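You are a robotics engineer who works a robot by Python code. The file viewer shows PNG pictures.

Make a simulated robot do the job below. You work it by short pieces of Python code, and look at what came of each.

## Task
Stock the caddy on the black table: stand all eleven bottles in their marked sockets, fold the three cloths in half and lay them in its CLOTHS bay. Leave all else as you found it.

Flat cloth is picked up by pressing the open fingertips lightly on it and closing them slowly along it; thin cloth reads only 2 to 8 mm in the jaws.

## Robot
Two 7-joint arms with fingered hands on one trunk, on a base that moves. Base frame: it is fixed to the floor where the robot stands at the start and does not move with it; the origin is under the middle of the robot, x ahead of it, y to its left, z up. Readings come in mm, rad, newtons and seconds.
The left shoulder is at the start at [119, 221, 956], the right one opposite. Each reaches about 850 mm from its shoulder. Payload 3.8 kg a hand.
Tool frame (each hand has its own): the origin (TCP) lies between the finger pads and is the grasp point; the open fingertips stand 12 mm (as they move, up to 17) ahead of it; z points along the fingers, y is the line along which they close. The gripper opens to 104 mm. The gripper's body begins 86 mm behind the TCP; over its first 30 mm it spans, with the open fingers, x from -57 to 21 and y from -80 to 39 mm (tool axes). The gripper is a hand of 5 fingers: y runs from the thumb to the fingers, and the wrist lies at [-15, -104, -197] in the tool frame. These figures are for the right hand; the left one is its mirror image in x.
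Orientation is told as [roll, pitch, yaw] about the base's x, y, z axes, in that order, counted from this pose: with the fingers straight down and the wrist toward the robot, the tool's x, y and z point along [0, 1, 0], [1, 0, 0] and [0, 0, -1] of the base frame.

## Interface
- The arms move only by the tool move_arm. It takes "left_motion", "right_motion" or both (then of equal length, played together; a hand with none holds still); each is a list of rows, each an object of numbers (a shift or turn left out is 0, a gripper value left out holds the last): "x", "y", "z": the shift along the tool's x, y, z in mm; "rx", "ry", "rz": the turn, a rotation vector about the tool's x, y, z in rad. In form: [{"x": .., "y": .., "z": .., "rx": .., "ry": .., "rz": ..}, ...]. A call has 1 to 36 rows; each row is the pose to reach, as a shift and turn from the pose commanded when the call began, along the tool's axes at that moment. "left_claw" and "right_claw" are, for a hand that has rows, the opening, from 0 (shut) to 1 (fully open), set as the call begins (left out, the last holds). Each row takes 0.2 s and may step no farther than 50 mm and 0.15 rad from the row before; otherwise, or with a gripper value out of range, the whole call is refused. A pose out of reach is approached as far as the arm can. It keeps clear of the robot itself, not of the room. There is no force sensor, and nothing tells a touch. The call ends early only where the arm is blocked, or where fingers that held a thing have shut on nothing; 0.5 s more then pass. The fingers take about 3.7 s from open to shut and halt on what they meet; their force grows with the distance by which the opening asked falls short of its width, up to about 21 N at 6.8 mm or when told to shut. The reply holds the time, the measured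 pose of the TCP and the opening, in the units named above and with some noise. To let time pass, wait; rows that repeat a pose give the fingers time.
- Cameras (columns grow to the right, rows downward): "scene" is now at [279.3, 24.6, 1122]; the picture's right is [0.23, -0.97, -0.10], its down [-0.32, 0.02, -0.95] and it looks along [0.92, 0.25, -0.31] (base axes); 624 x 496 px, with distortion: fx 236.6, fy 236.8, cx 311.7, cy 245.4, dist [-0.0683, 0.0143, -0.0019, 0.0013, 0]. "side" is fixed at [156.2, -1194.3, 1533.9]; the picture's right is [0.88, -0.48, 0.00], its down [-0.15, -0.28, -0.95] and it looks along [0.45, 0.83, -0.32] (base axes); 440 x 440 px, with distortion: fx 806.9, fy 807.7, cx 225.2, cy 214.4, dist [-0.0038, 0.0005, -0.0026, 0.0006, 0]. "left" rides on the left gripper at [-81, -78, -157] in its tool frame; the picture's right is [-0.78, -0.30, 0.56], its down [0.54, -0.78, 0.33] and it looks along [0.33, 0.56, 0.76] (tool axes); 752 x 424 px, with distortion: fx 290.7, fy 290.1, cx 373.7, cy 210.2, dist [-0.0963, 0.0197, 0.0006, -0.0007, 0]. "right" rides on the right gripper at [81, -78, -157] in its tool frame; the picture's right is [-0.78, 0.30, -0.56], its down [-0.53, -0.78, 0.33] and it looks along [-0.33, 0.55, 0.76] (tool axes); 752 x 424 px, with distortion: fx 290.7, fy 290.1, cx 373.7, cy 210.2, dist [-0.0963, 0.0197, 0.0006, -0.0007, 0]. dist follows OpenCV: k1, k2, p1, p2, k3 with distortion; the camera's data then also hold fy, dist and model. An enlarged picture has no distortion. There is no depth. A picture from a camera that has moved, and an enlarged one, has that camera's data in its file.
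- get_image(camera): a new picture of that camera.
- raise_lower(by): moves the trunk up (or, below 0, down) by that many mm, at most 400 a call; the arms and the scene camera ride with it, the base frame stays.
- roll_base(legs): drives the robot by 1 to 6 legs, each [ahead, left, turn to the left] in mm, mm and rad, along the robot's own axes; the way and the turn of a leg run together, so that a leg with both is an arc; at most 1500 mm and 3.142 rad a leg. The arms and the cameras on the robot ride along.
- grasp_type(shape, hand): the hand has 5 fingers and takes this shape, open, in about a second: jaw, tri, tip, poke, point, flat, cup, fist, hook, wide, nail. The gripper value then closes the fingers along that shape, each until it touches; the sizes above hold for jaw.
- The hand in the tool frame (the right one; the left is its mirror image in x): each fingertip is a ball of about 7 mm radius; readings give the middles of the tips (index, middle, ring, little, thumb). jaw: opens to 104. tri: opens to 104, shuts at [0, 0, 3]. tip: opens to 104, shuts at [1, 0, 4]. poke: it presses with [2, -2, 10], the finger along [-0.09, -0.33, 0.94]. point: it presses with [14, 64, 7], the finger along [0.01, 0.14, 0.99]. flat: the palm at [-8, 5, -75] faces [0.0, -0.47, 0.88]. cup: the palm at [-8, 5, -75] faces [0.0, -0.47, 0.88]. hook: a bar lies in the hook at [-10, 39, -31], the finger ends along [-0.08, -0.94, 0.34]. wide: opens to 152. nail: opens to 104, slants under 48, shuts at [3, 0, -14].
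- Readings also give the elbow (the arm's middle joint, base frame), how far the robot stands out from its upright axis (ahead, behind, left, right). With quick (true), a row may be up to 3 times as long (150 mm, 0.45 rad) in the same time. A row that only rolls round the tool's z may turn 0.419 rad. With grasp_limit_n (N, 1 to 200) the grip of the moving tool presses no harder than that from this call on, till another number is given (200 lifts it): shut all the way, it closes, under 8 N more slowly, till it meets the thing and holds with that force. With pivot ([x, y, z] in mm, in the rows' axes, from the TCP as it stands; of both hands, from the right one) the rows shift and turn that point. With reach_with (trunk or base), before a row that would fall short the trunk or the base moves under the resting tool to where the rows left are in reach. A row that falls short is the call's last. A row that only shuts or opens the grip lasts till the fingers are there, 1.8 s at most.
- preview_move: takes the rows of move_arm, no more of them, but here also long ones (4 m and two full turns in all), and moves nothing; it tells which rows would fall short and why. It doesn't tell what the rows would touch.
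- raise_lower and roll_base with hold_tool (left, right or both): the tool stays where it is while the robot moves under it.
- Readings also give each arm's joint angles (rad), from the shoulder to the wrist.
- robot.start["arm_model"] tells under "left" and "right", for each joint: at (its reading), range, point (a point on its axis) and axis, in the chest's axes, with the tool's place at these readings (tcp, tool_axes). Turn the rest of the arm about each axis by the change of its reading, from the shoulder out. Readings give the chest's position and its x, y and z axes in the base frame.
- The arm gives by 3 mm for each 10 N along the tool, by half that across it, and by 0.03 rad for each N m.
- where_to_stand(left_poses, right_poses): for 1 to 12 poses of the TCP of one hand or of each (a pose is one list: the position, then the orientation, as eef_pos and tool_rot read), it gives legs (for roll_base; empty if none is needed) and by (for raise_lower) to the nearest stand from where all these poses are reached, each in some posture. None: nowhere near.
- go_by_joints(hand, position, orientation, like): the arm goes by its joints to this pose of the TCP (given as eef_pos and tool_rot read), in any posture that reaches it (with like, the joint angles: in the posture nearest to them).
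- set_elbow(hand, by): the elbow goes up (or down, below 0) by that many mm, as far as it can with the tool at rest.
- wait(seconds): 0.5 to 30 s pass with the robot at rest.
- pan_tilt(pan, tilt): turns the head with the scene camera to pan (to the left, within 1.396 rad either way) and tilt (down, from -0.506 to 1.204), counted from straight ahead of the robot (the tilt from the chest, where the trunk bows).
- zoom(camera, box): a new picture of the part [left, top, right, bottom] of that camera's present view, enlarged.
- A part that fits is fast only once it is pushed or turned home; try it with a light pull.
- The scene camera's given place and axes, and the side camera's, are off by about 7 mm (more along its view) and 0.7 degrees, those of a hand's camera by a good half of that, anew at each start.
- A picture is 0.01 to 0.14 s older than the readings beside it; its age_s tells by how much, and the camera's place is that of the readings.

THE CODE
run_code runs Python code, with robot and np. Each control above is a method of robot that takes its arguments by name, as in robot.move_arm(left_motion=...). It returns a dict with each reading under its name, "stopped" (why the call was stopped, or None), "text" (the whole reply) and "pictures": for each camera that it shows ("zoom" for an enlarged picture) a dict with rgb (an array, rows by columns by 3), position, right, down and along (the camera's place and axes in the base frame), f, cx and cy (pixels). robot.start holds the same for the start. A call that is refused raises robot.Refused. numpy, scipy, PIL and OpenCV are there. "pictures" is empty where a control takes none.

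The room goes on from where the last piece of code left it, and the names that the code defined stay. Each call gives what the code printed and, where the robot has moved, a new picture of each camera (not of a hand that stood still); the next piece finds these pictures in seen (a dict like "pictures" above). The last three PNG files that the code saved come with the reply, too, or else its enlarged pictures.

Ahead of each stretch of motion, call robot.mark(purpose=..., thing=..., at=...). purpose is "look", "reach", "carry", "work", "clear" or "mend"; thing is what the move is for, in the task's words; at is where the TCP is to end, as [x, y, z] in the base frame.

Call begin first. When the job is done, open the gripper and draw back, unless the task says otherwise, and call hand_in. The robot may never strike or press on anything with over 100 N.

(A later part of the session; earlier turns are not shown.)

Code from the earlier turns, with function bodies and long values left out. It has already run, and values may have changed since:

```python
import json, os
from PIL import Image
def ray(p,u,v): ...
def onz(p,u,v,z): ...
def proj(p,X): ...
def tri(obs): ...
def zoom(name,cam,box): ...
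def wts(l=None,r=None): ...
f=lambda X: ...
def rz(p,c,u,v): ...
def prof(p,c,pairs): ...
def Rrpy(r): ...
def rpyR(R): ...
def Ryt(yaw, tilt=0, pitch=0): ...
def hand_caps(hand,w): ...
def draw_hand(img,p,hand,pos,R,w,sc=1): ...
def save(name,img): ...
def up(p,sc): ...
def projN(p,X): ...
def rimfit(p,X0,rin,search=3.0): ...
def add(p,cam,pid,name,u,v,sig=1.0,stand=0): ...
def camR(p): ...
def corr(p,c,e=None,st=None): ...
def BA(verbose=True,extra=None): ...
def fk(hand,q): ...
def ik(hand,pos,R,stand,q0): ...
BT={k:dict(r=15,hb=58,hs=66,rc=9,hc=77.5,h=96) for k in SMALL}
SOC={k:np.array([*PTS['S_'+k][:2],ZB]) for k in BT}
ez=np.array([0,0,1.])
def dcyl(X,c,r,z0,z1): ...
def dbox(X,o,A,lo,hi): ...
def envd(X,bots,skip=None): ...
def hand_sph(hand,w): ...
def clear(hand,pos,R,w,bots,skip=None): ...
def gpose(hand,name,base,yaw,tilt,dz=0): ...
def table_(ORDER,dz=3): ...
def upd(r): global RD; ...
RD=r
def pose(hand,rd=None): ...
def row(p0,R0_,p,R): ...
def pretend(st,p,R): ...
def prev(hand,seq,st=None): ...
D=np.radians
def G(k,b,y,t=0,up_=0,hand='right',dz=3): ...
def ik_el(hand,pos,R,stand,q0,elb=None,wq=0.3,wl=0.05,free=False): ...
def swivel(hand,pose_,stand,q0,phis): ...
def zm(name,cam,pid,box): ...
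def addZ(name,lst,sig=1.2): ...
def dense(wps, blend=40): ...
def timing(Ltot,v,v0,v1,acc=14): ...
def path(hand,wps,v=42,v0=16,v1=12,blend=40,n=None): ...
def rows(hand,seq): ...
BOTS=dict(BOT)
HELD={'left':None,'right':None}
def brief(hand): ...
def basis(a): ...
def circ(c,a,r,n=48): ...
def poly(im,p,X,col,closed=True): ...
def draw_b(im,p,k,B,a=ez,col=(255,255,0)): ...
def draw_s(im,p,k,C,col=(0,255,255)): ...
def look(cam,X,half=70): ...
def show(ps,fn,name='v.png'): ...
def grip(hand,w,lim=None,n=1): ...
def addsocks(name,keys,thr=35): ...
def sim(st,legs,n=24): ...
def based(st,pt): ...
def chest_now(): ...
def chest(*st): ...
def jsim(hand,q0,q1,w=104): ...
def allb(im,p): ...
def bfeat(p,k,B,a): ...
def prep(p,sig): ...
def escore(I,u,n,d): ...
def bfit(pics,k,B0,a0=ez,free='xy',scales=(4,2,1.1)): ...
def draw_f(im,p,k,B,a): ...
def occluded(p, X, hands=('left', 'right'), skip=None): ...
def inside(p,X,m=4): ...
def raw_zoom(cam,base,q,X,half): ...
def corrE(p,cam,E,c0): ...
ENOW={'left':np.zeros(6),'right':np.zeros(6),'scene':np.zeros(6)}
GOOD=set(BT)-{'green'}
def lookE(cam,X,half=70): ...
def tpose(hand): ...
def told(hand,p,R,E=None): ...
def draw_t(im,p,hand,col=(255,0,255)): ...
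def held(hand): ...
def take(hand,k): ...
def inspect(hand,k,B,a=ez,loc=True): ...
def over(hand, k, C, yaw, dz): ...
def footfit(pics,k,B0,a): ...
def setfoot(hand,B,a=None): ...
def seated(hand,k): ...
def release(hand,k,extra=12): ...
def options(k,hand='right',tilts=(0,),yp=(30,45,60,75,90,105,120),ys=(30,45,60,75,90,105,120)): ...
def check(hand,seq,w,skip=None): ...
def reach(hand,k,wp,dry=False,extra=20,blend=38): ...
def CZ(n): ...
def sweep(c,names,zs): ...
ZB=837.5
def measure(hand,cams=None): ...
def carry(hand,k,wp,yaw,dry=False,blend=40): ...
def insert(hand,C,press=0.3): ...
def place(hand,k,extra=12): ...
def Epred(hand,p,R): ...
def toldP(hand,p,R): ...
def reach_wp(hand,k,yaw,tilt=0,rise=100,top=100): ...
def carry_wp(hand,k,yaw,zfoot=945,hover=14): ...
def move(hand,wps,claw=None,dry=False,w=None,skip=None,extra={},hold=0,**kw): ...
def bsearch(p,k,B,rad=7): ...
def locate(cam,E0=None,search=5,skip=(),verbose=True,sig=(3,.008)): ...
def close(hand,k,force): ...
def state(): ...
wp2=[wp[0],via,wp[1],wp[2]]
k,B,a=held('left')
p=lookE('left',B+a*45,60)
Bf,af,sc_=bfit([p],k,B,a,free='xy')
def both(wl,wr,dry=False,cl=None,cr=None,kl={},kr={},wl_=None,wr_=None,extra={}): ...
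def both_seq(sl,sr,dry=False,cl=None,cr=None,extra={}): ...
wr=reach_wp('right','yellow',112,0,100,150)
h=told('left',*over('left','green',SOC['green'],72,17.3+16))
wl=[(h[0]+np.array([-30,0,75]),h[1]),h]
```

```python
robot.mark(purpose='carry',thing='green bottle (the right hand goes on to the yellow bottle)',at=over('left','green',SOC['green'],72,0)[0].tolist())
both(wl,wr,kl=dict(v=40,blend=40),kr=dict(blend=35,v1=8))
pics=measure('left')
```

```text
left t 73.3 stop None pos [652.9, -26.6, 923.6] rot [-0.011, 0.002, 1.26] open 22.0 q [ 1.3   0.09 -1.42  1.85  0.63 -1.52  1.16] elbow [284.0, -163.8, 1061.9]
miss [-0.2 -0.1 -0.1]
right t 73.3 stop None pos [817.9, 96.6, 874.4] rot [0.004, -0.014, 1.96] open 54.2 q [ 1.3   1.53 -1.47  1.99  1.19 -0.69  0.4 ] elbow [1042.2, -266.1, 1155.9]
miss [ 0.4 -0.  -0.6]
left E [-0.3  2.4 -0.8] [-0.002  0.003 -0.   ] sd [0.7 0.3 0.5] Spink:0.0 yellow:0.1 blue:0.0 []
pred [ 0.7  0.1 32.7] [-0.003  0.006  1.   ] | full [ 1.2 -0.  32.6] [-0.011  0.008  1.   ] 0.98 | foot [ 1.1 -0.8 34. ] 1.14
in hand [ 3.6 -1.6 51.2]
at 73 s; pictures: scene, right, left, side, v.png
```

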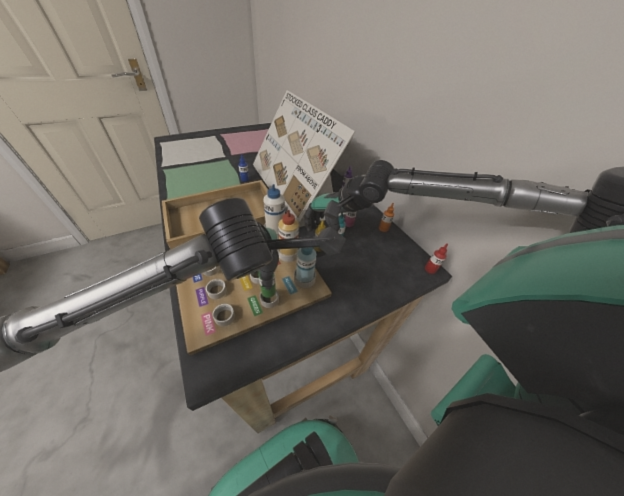

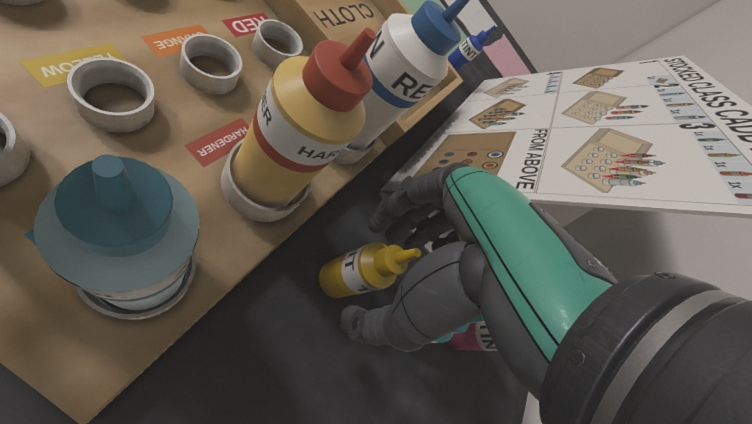

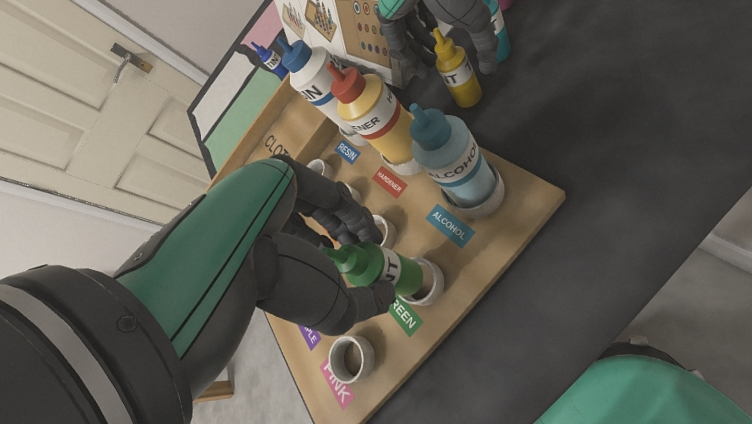

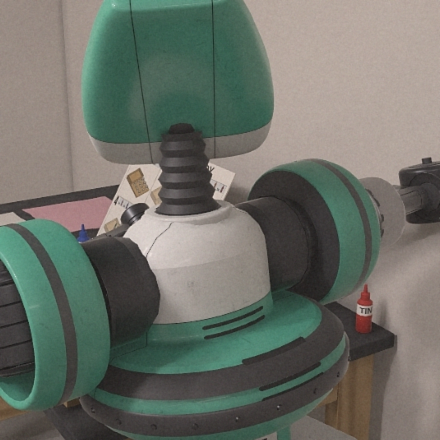

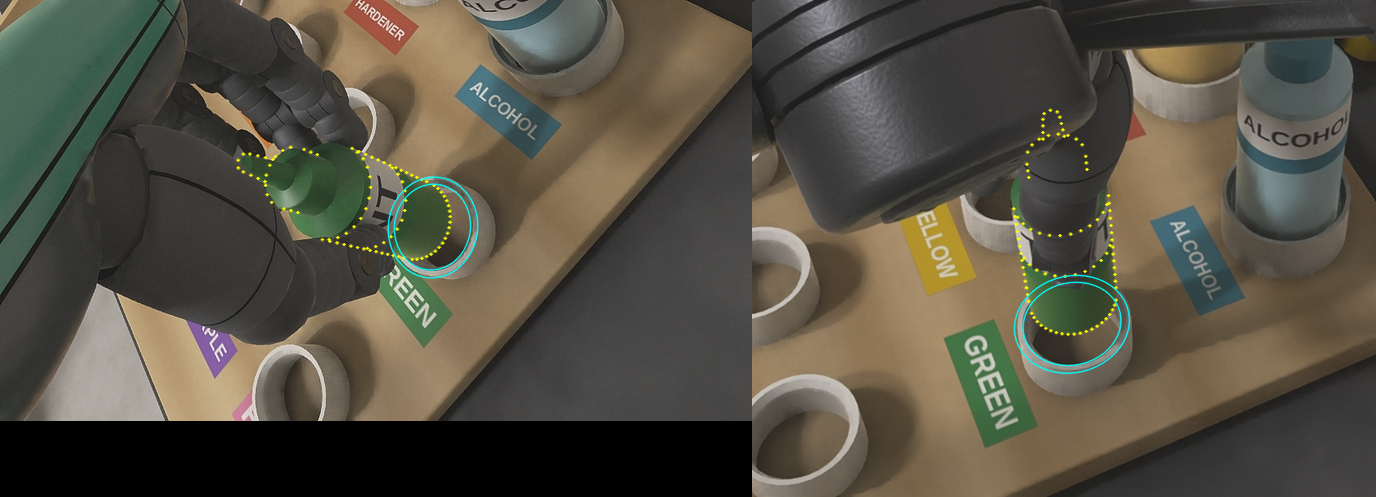

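```python
setfoot('left',SOC['green']+np.array([1.1,-0.4,33.4]))
if place('left','green',12):
    os.replace('v.png','w.png'); Image.open('w.png').save('w.png')
    pa,pb=inspect('right','yellow',BOTS['yellow'])
```

```text
left t 74.6 stop None pos [652.0, -25.7, 891.1] rot [-0.004, -0.008, 1.26] open 22.0 q [ 1.25  0.1  -1.47  1.83  0.56 -1.47  1.18] elbow [281.0, -171.1, 1047.9]
miss [0.1 0.8 1.2]
fit [-0.2  2.1 -0.4] 0.82
left t 76.1 stop None pos [651.6, -25.7, 890.2] rot [-0.004, -0.007, 1.26] open 40.0 q [ 1.25  0.1  -1.47  1.83  0.56 -1.47  1.18] elbow [280.9, -171.1, 1047.0]
[[-7.0, 27.9, 4.4], [10.6, 28.1, 4.3], [27.1, 28.2, 0.9], [43.2, 29.4, -11.9], [0.5, -30.6, 3.7]]
right E [ 8.1 -2.5 -4.5] [-0.011 -0.016 -0.005] sd [0.5 0.4 0.9] Sorange:0.3 Sred:0.3 yellow:0.3 blue:0.1 []
grip point in tool frame [-0.6  1.5  1.7]
at 76 s; pictures: scene, left, side, w.png, v.png
```

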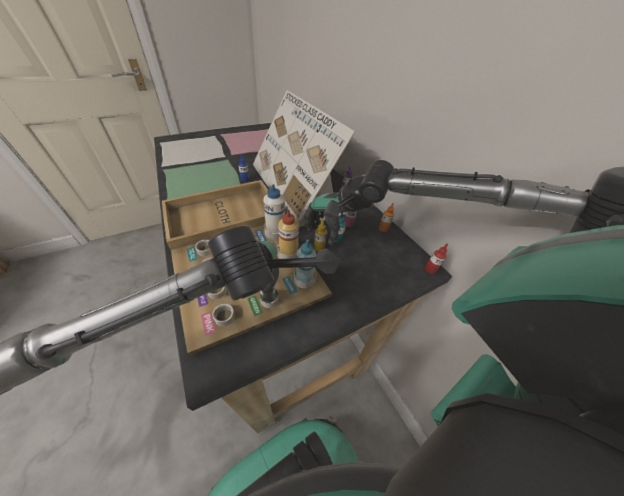

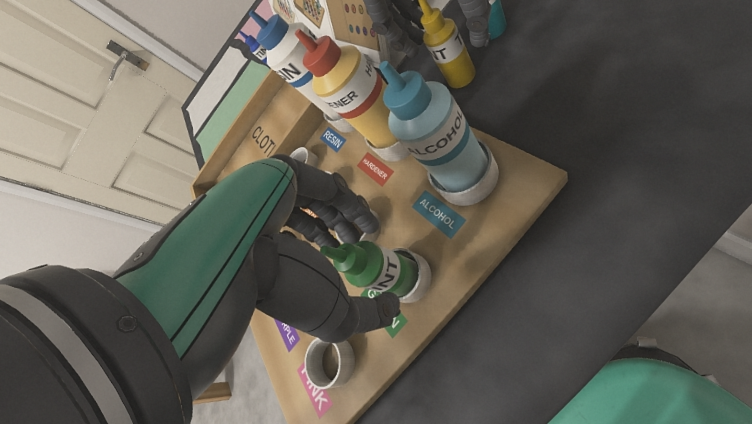

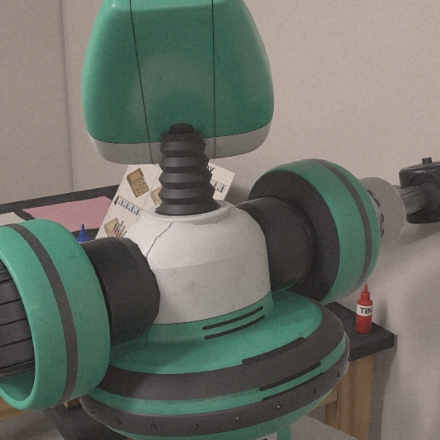

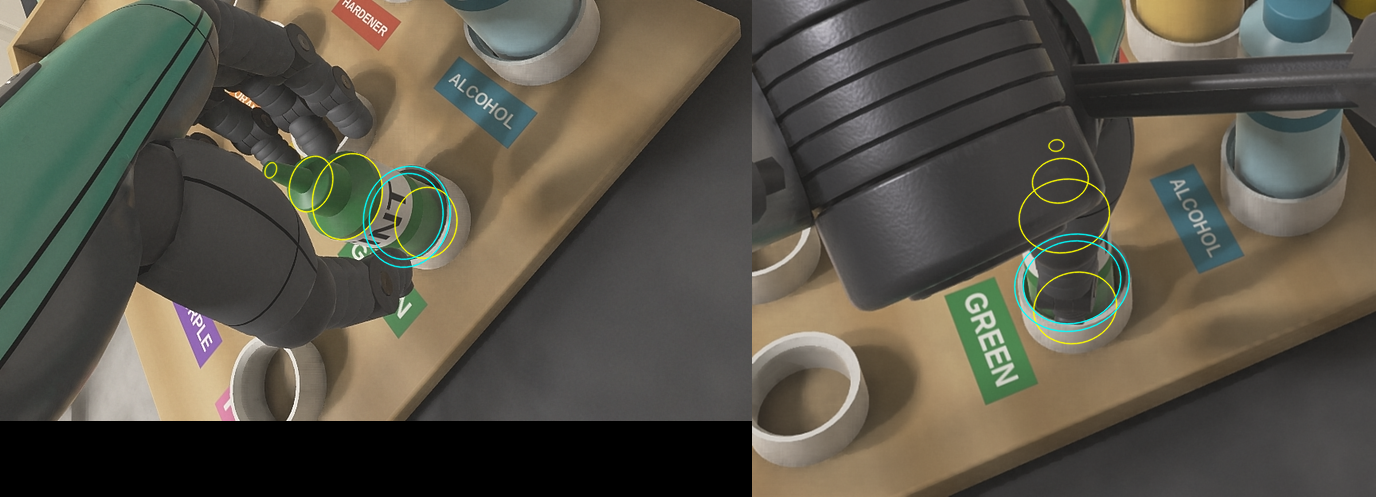

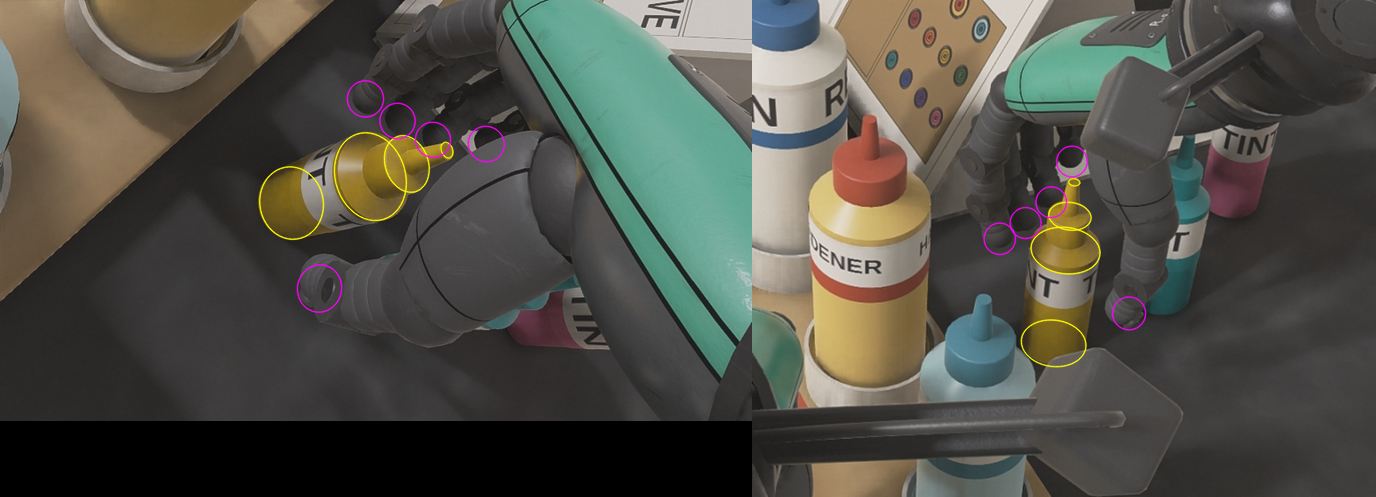

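```python
def closeshift(hand,k):
    p0,R=tpose(hand); B=BOTS[k]; gp=R.T@(B+ez*(BT[k]['hb']-9)-p0); want=np.array([-2.5 if hand=='right' else 2.5,0.6,3.5])
    d=R@(gp-want); d[2]=d[2] if d[2]<-1.5 or d[2]>4 else 0; return d
p0,R=pose('left'); park=(np.array([335,-10,1060.]),Ryt(D(55)))
sl=path('left',[(p0+ez*100,R),park],blend=40)
d=closeshift('right','yellow'); print(d); pr,Rr=pose('right'); sr=[(pr+d,Rr)]*len(sl)
if both_seq(sl,sr,dry=True,cr=50/104):
    robot.mark(purpose='clear',thing='green bottle (the right hand closes on the yellow bottle)',at=park[0].tolist())
    both_seq(sl,sr,cr=21/104,extra=dict(grasp_limit_n=10)); take('right','yellow'); GOOD.discard('yellow')
    options('yellow',ys=(90,100,110,120))
    wp=carry_wp('right','yellow',105,1000)
    ok=carry('right','yellow',wp,105,dry=True)
```

```text
[-2.079  0.158  0.   ]
L hand 1gre 7gre 19gre 44gre 65gre 94gre 129gre 154cad 163cad 179cad 198cad 212cad
R hand 8yel 8yel 8yel 8yel 8yel 8yel 8yel 8yel 8yel 8yel 8yel 8yel
between [74, 66, 68, 94, 133, 173, 212, 252, 292, 332, 360, 372]
every row is in reach
left t 79.0 stop None pos [335.1, -9.6, 1060.4] rot [-0.004, -0.002, 0.962] open 40.3 q [ 1.26  1.   -0.81  2.09  1.44 -1.38  0.19] elbow [66.9, -311.0, 1115.9]
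miss [0.1 0.4 0.4]
right t 79.0 stop None pos [815.8, 96.6, 875.2] rot [0.004, -0.014, 1.96] open 21.4 q [ 1.3   1.52 -1.47  1.99  1.18 -0.7   0.41] elbow [1042.1, -265.2, 1156.1]
miss [-0.  -0.2  0.5]
place 0 90:14gre 100:13gre 110:14gre 120:17cad
hand 16tea 22tea 34tea 54har 72har 80har 68har 64har 65har 72har 75har 52har 37har 27har 26har
load 33tea 33tea 33tea 43tea 56har 59har 34har 24har 26har 49har 63gre 47gre 36gre 17cad 5cad | every row is in reach
at 79 s; pictures: scene, right, left, side
```

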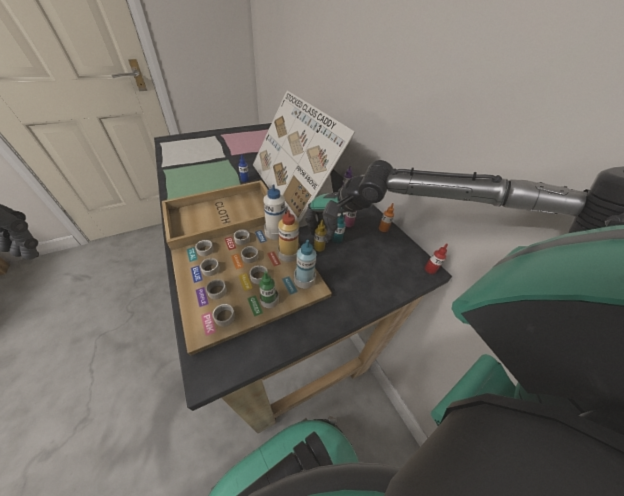

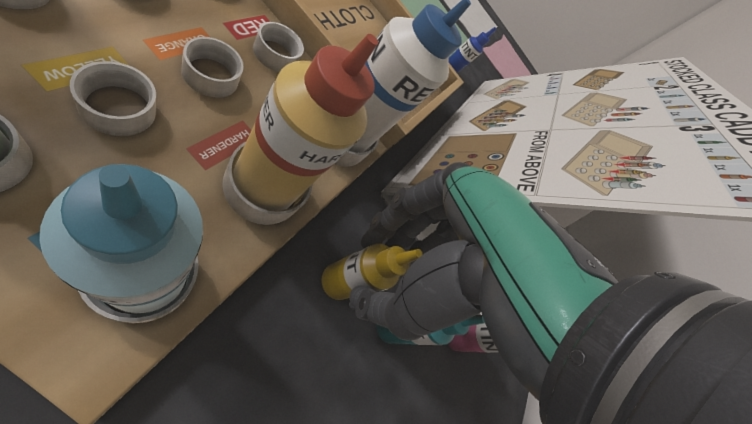

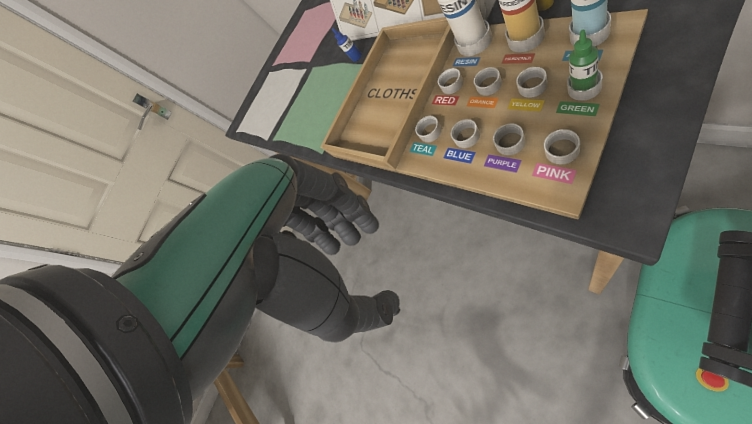

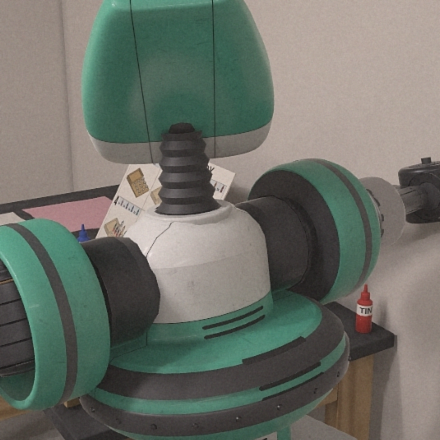

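```python
locate('left')
def carry(hand,k,wp,yaw,dry=False,blend=40,cams=None):
    if dry: return move(hand,wp,dry=True,blend=blend,v=40,v0=12)
    robot.mark(purpose='carry',thing=k+' bottle',at=over(hand,k,SOC[k],yaw,0)[0].tolist())
    move(hand,wp,blend=blend,v=40,v0=12); return measure(hand,cams or ['right','scene','left'])
pics=carry('right','yellow',wp,105)
```

```text
left E [-0.9  0.8 -0.3] [ 0.002  0.005 -0.002] sd [0.7 0.7 1.2] Spink:0.1 Spurple:0.1 Sblue:0.2 Syellow:0.0 Steal:0.1 Sorange:0.0 Sred:0.1 []
right t 82.5 stop None pos [634.7, 43.3, 923.0] rot [0.006, -0.007, 1.843] open 22.6 q [ 1.46  1.14 -1.5   2.27  0.83 -1.21  1.16] elbow [987.0, -169.0, 1139.2]
miss [-0.4 -0.4 -0. ]
right E [ 6.1  1.5 -3.5] [-0.004 -0.016 -0.011] sd [0.4 0.3 1.2] Spink:0.6 Spurple:0.2 Sblue:0.3 Steal:0.4 blue:0.6 []
pred [-0.2  2.4 30.7] [-0.002 -0.001  1.   ] | full [-1.2  1.9 31.8] [0.018 0.006 1.   ] 0.92 | foot [-1.1  1.9 31.7] 1.02
in hand [-1.3  0.5 50.3]
at 82 s; pictures: scene, right, side
```

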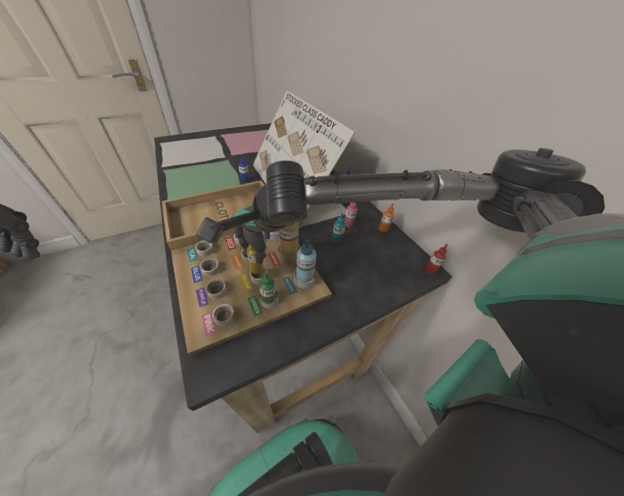

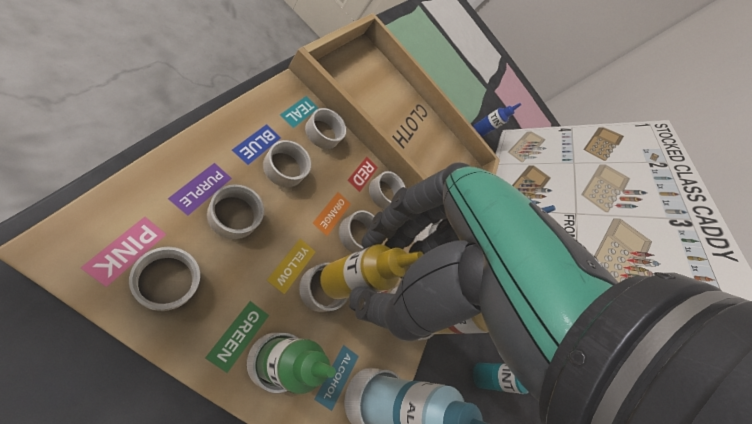

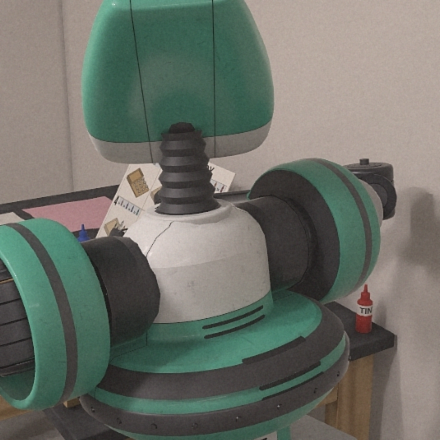

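```python
def show(ps,fn,name='v.png'):
    ims=[]
    for p in ps:
        im=np.ascontiguousarray(p['rgb']).copy(); fn(im,p)
        if len(ps)>2: W=im.shape[1]; im=im[:,max(0,W//2-230):W//2+230]
        ims.append(im)
    H=max(i.shape[0] for i in ims); save(name,np.hstack([np.pad(i,((0,H-i.shape[0]),(0,0),(0,0))) for i in ims]))
k,B,a=held('right')
show(pics,lambda im,p:(draw_f(im,p,k,B,a),draw_s(im,p,k,SOC[k])))
```

```text
at 82 s; pictures: v.png
```

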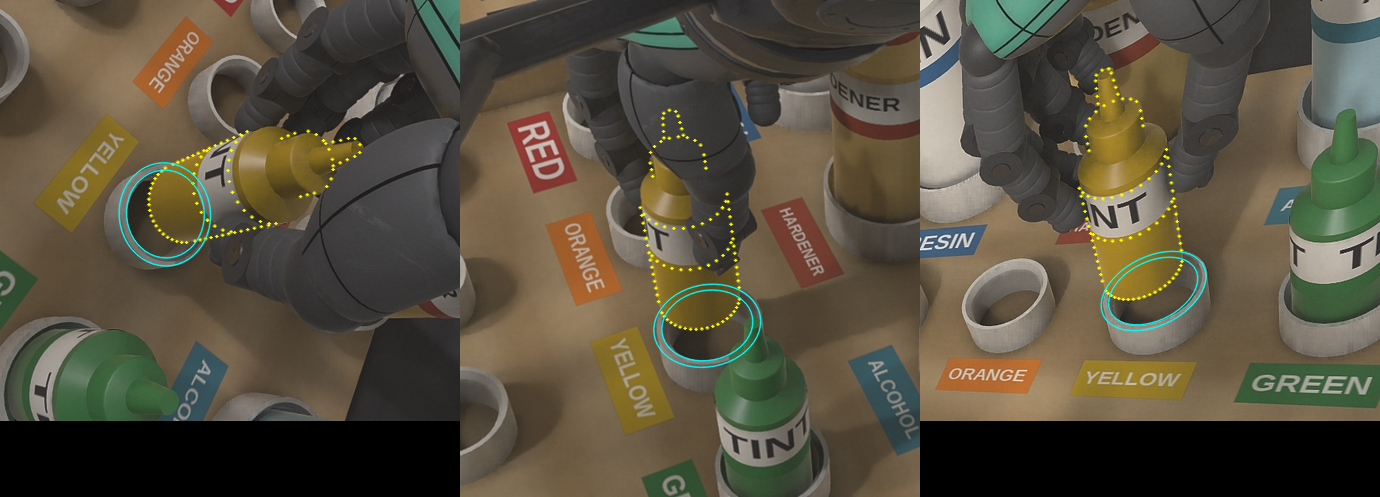

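```python
def place(hand,k,extra=12,cams=('right','scene','left')):
    m=insert(hand,SOC[k]); lk=lambda:[lookE(c,SOC[k]+ez*BT[k]['h']*0.4,BT[k]['h']*0.55+22) for c in cams]; pics=lk()
    B,a,sc_=bfit(pics,k,SOC[k],ez,free='xyz'); print('fit',np.round(B-SOC[k],1),sc_)
    ok=np.linalg.norm(m)<3 and abs(B[2]-ZB)<4 and not RD['stopped']
    if ok: release(hand,k,extra); pics=lk()
    else: print('NOT RELEASED')
    show(pics,lambda im,p:(draw_b(im,p,k,SOC[k]),draw_s(im,p,k,SOC[k]))); return ok
if place('right','yellow',12):
    options('orange',tilts=(-12,-18),yp=(90,100,108,115),ys=(75,90,100,110))
    wp=reach_wp('right','orange',104,-16,165,170)
    ok=reach('right','orange',wp,dry=True,blend=50)
```

```text
right t 84.0 stop None pos [635.9, 42.3, 892.4] rot [0.007, -0.009, 1.843] open 22.9 q [ 1.4   1.14 -1.53  2.25  0.73 -1.16  1.18] elbow [986.0, -171.1, 1127.9]
miss [0.  0.8 1.4]
fit [0.8 0.8 2.8] 0.77
right t 85.3 stop None pos [636.4, 41.1, 890.9] rot [0.007, -0.007, 1.843] open 40.9 q [ 1.4   1.14 -1.54  2.25  0.73 -1.16  1.19] elbow [986.8, -171.1, 1128.0]
[[5.9, 28.1, 3.7], [-11.0, 28.1, 4.2], [-28.5, 29.0, 1.8], [-43.8, 30.3, -12.3], [-0.9, -29.3, 2.9]]
pick  -12 90:11wal 100:17wal 108:18wal 115:6wal
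place -12 75:15cad 90:14yel 100:12yel 110:12yel
pick  -18 90:14wal 100:20wal 108:25wal 115:24wal
place -18 75:14cad 90:14cad 100:12yel 110:11yel
hand 8yel 14yel 24yel 56yel 73har 72har 64har 62har 73har 83car 61car 53car 53car 49wal 27wal 22wal 22wal 10ora 4ora 4ora | every row is in reach
at 85 s; pictures: scene, right, side, v.png
```

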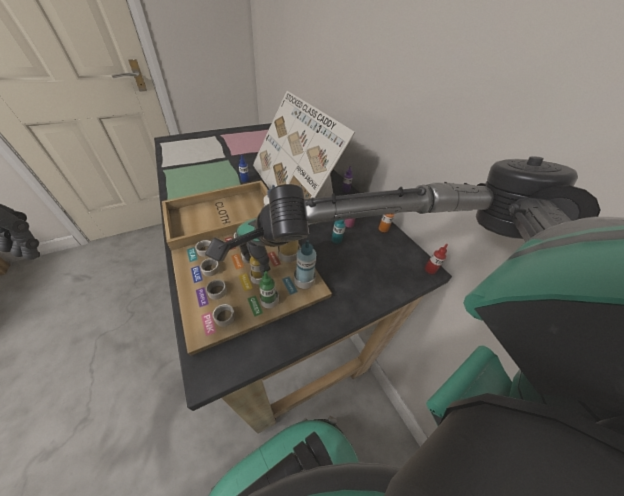

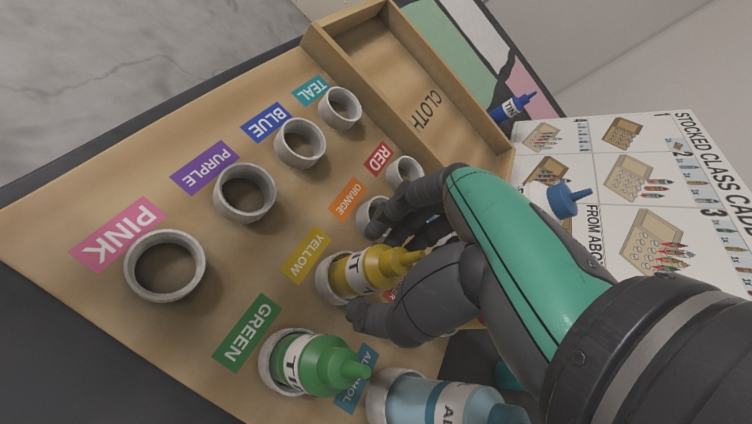

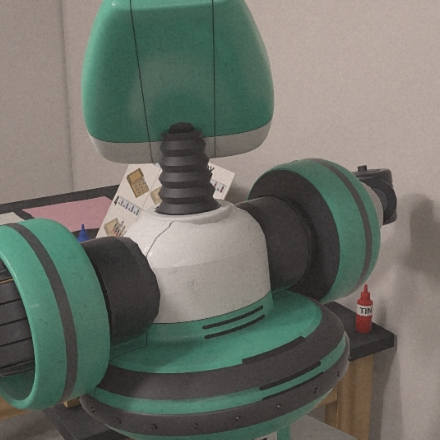

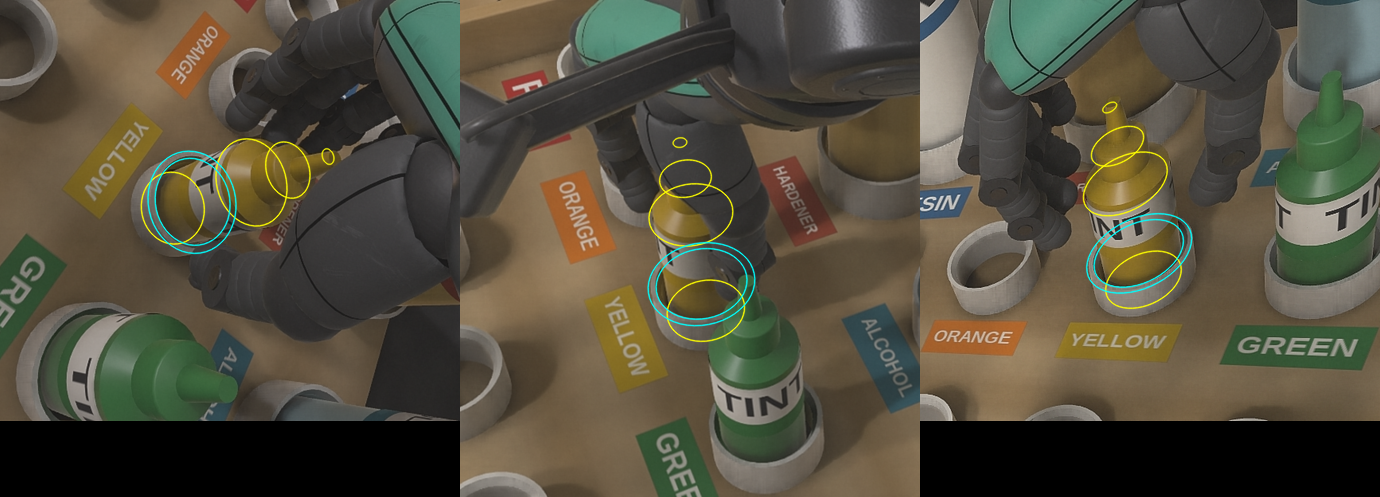

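```python
def inspect(hand,k,B,a=ez,loc=True):
    if loc: locate(hand)
    pa=lookE(hand,B+a*BT[k]['h']*0.6,BT[k]['h']*0.5+30); pb=lookE('scene',B+a*BT[k]['h']*0.6,BT[k]['h']*0.5+50)
    p0,R=tpose(hand); print('grip point in tool frame',np.round(R.T@(B+a*(BT[k]['hb']-9)-p0),1))
    show([pa,pb],lambda im,p:(draw_b(im,p,k,B,a),draw_t(im,p,hand))); return pa,pb
pa,pb=reach('right','orange',wp,blend=50,extra=22)
```

```text
right t 89.7 stop None pos [1038.3, 103.1, 875.2] rot [-0.269, -0.016, 1.822] open 51.1 q [ 1.45  1.73 -1.65  1.73  1.25 -0.58  0.04] elbow [1053.9, -321.9, 1170.9]
miss [-0.8  0.6  0.6]
right E [ 8.2 -5.9 -4.7] [-0.011 -0.016 -0.004] sd [0.6 0.9 0.9] orange:0.2 pink:0.2 [('purple', np.float64(0.8))]
grip point in tool frame [-2.5  2.9  2.8]
at 90 s; pictures: scene, right, side, v.png
```

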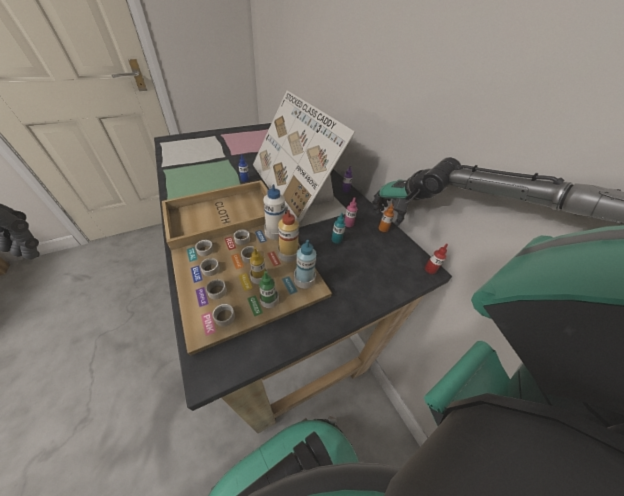

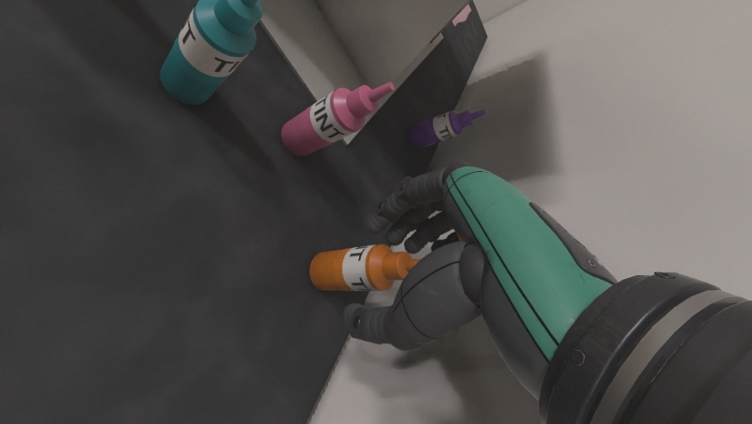

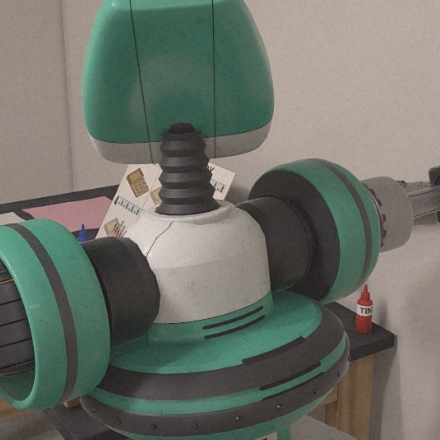

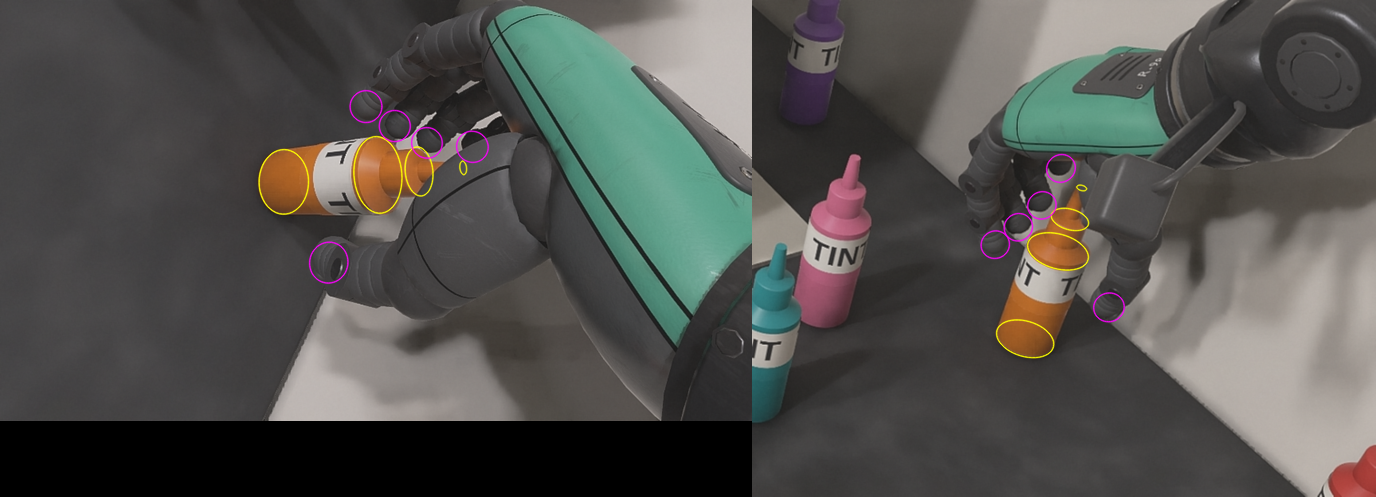

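```python
def close(hand,k,force=10):
    p0,R=tpose(hand); d=R.T@closeshift(hand,k)
    rw=[dict(x=float(d[0]),y=float(d[1]),z=float(d[2]))]*6 if np.linalg.norm(d)>1.3 else [dict(x=0.)]
    upd(robot.move_arm(**{hand+'_motion':rw,hand+'_claw':21/104,'grasp_limit_n':force})); brief(hand); print(np.round(d,1),RD[hand+'_fingertips'])
    take(hand,k); GOOD.discard(k)
close('right','orange')
wp=carry_wp('right','orange',92,1000); wp[0]=(wp[0][0]+np.array([-8,0,-50]),wp[0][1]); 
mid=toldP('right',*over('right','orange',np.array([800,95,1000.]),95,0)); wp.insert(1,mid)
ok=carry('right','orange',wp,92,dry=True,blend=45)
```

```text
right t 91.5 stop None pos [1038.2, 105.8, 875.9] rot [-0.27, -0.016, 1.821] open 22.9 q [ 1.45  1.72 -1.65  1.72  1.25 -0.59  0.04] elbow [1053.8, -320.0, 1171.0]
[ 0.2  2.3 -0. ] [[5.4, 19.0, 3.3], [-11.1, 17.8, 4.0], [-26.7, 12.8, 0.0], [-43.8, 14.5, -12.2], [0.8, -21.4, 3.2]]
hand 19wal 20wal 22wal 27wal 42wal 55car 53car 53car 64car 88car 72har 64har 65har 76har 83res 61yel 35yel 28yel 24yel
load 42wal 43wal 45wal 50wal 65wal 64pin 64tea 60tea 67tea 70har 37har 23har 23har 39har 58har 43yel 32yel 17cad 5cad | every row is in reach
at 92 s; pictures: scene, right, side
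```

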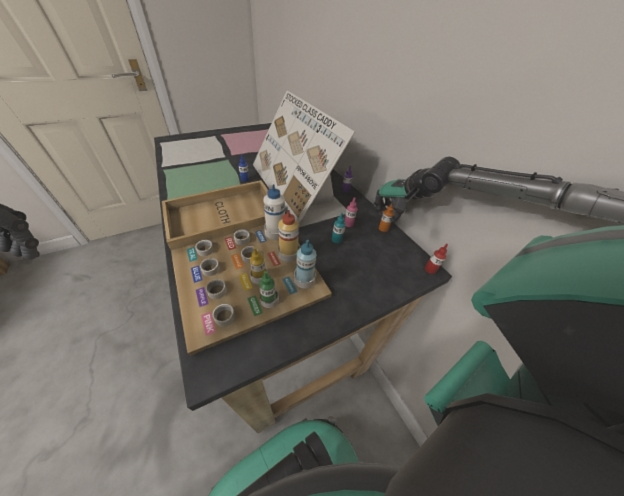

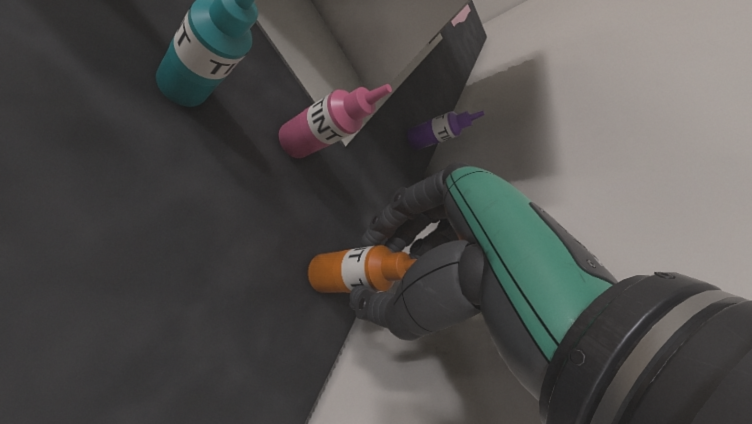

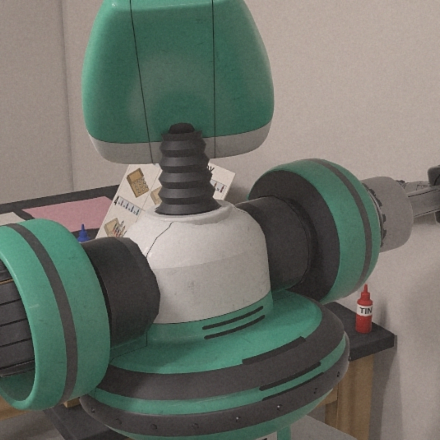

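```python
pics=carry('right','orange',wp,92,blend=45)
```

```text
right t 95.8 stop None pos [630.2, 110.3, 921.9] rot [-0.27, -0.004, 1.618] open 22.0 q [ 1.52  0.79 -1.53  1.94  0.73 -1.57  1.2 ] elbow [908.0, -104.3, 1132.0]
miss [-0.2 -1.  -1.7]
right E [ 6.3  1.  -2.8] [-0.008 -0.017 -0.013] sd [0.4 0.2 0.6] Spurple:0.1 Sblue:0.3 Steal:0.2 Sred:0.5 blue:0.3 []
pred [ 0.3 -0.2 29.8] [-0.004  0.005  1.   ] | full [ 1.5 -1.  30.4] [-0.029  0.039  0.999] 0.87 | foot [ 1.2 -0.5 30. ] 1.01
in hand [10.9 -0.2 50.5]
at 96 s; pictures: scene, right, side, v.png
```

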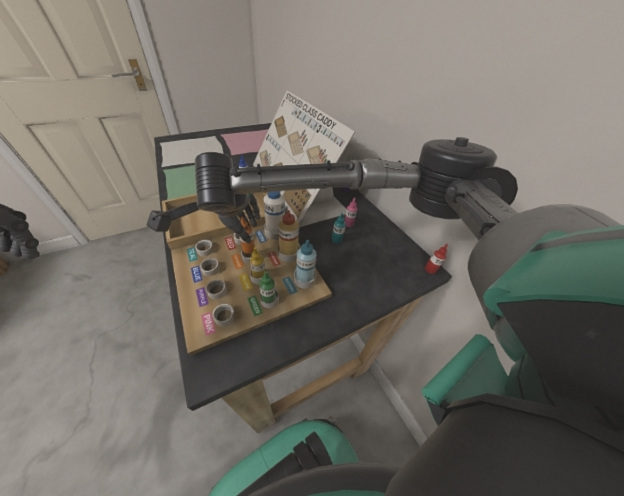

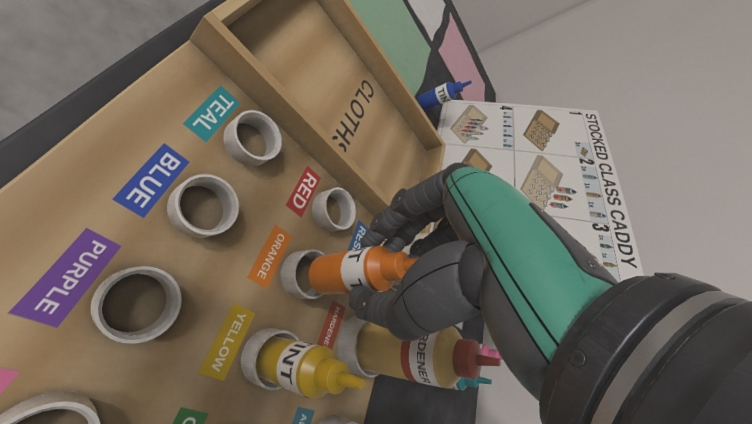

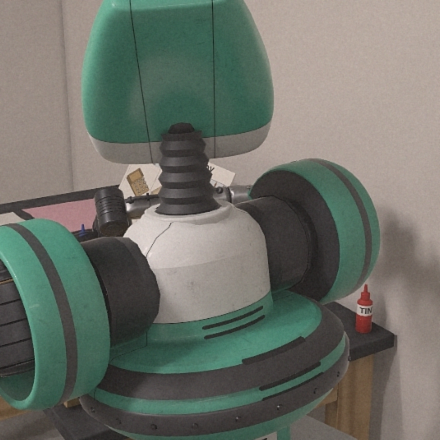

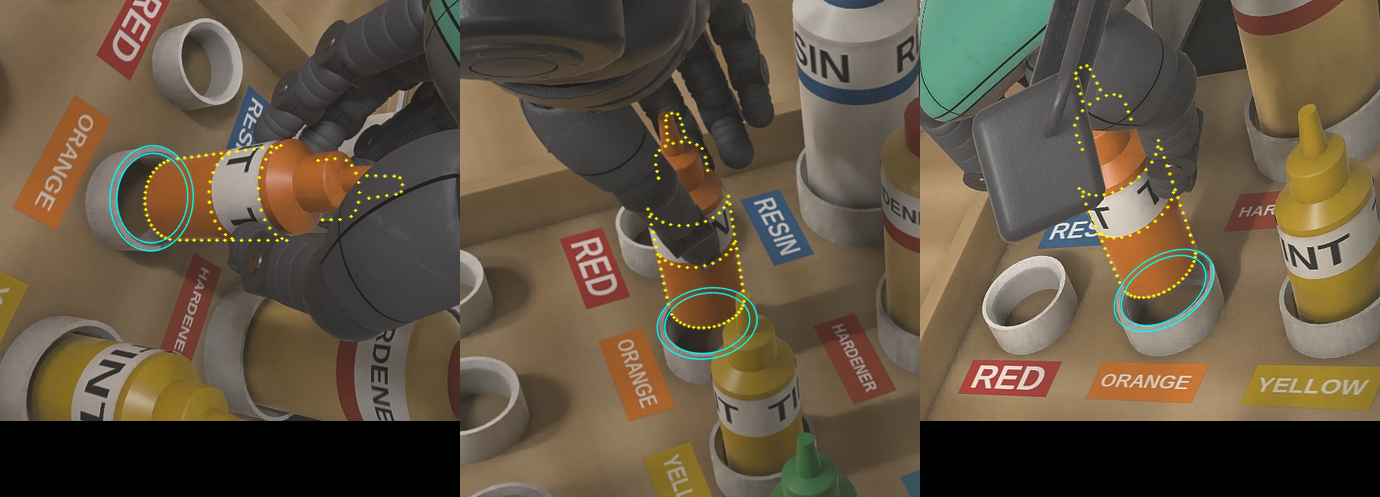

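```python
setfoot('right',SOC['orange']+np.array([1.4,-0.8,30.2]),np.array([-0.024,0.032,0.999]))
if place('right','orange',12):
    options('red',tilts=(-20,-26),yp=(100,108,115,122),ys=(75,90,100,110))
```

```text
right t 97.3 stop None pos [629.8, 109.4, 893.1] rot [-0.251, -0.04, 1.616] open 22.3 q [ 1.48  0.8  -1.58  1.95  0.65 -1.51  1.27] elbow [910.9, -108.1, 1122.0]
miss [-0.2 -0.1  1.6]
fit [-2.1  1.1 -4.7] 0.55
NOT RELEASED
at 97 s; pictures: scene, right, side, v.png
```

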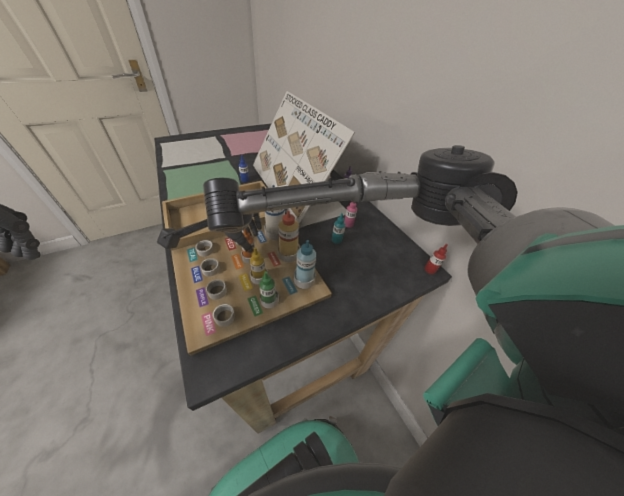

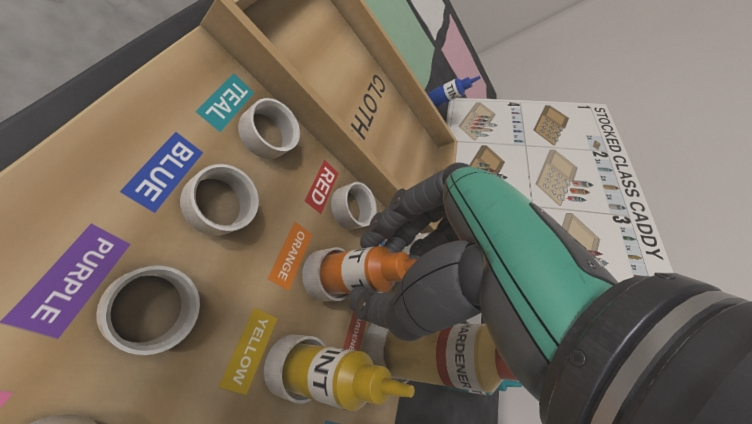

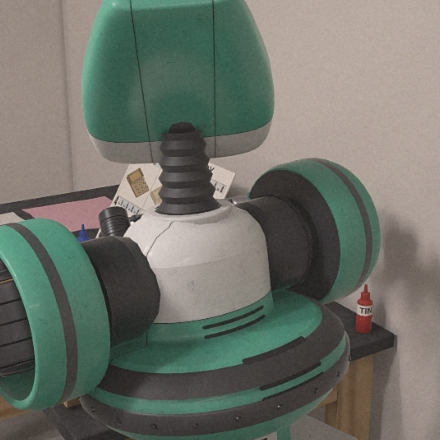

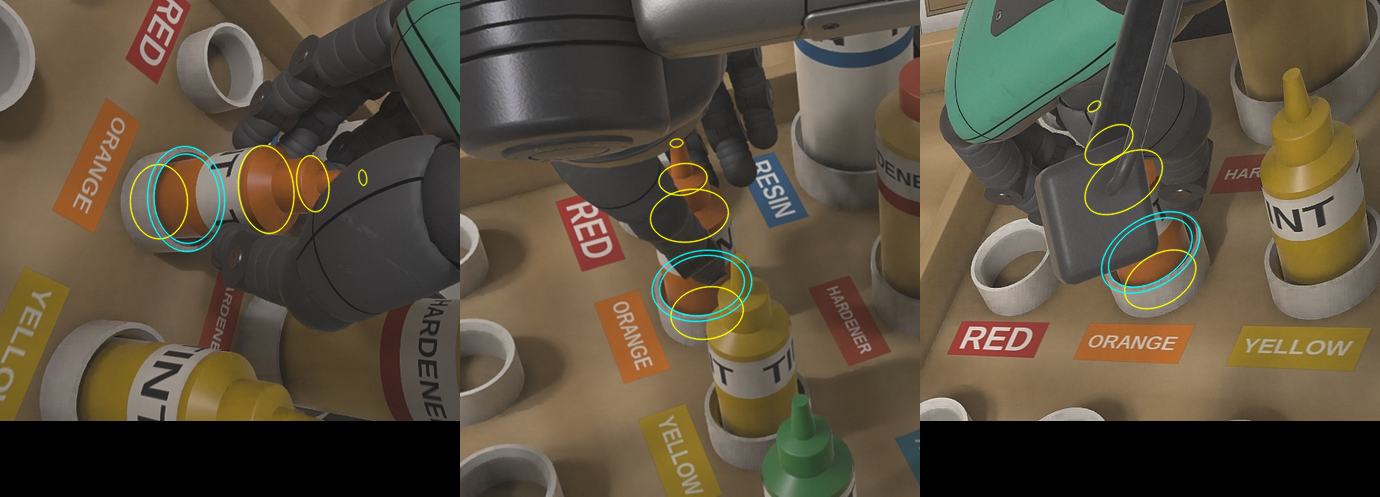

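```python
release('right','orange',12)
options('red',tilts=(-20,-26),yp=(100,108,115,122),ys=(75,90,100,110))
wp=reach_wp('right','red',113,-23,160,130)
wp.insert(1,(np.array([850,40,1035.]),Ryt(D(100),D(-20))))
ok=reach('right','red',wp,dry=True,blend=50)
```

```text
right t 98.7 stop None pos [630.1, 109.5, 892.1] rot [-0.251, -0.038, 1.616] open 41.2 q [ 1.47  0.8  -1.58  1.95  0.65 -1.51  1.27] elbow [910.9, -108.1, 1122.0]
[[6.7, 29.0, 4.3], [-10.9, 28.7, 4.0], [-27.5, 28.1, 0.2], [-42.1, 30.1, -12.4], [-0.5, -29.1, 2.9]]
pick  -20 100:8wal 108:13wal 115:15wal 122:4wal
place -20 75:9cad 90:9cad 100:10cad 110:11ora
pick  -26 100:11wal 108:16wal 115:21wal 122:19wal
place -26 75:8cad 90:9cad 100:9cad 110:11ora
hand 9ora 15ora 25ora 56ora 74res 74har 60har 55har 61har 86har 110tea 111tea 122tea 92wal 59wal 33wal 19wal 16red 8red 3red 3red | every row is in reach
at 99 s; pictures: scene, right, side
```

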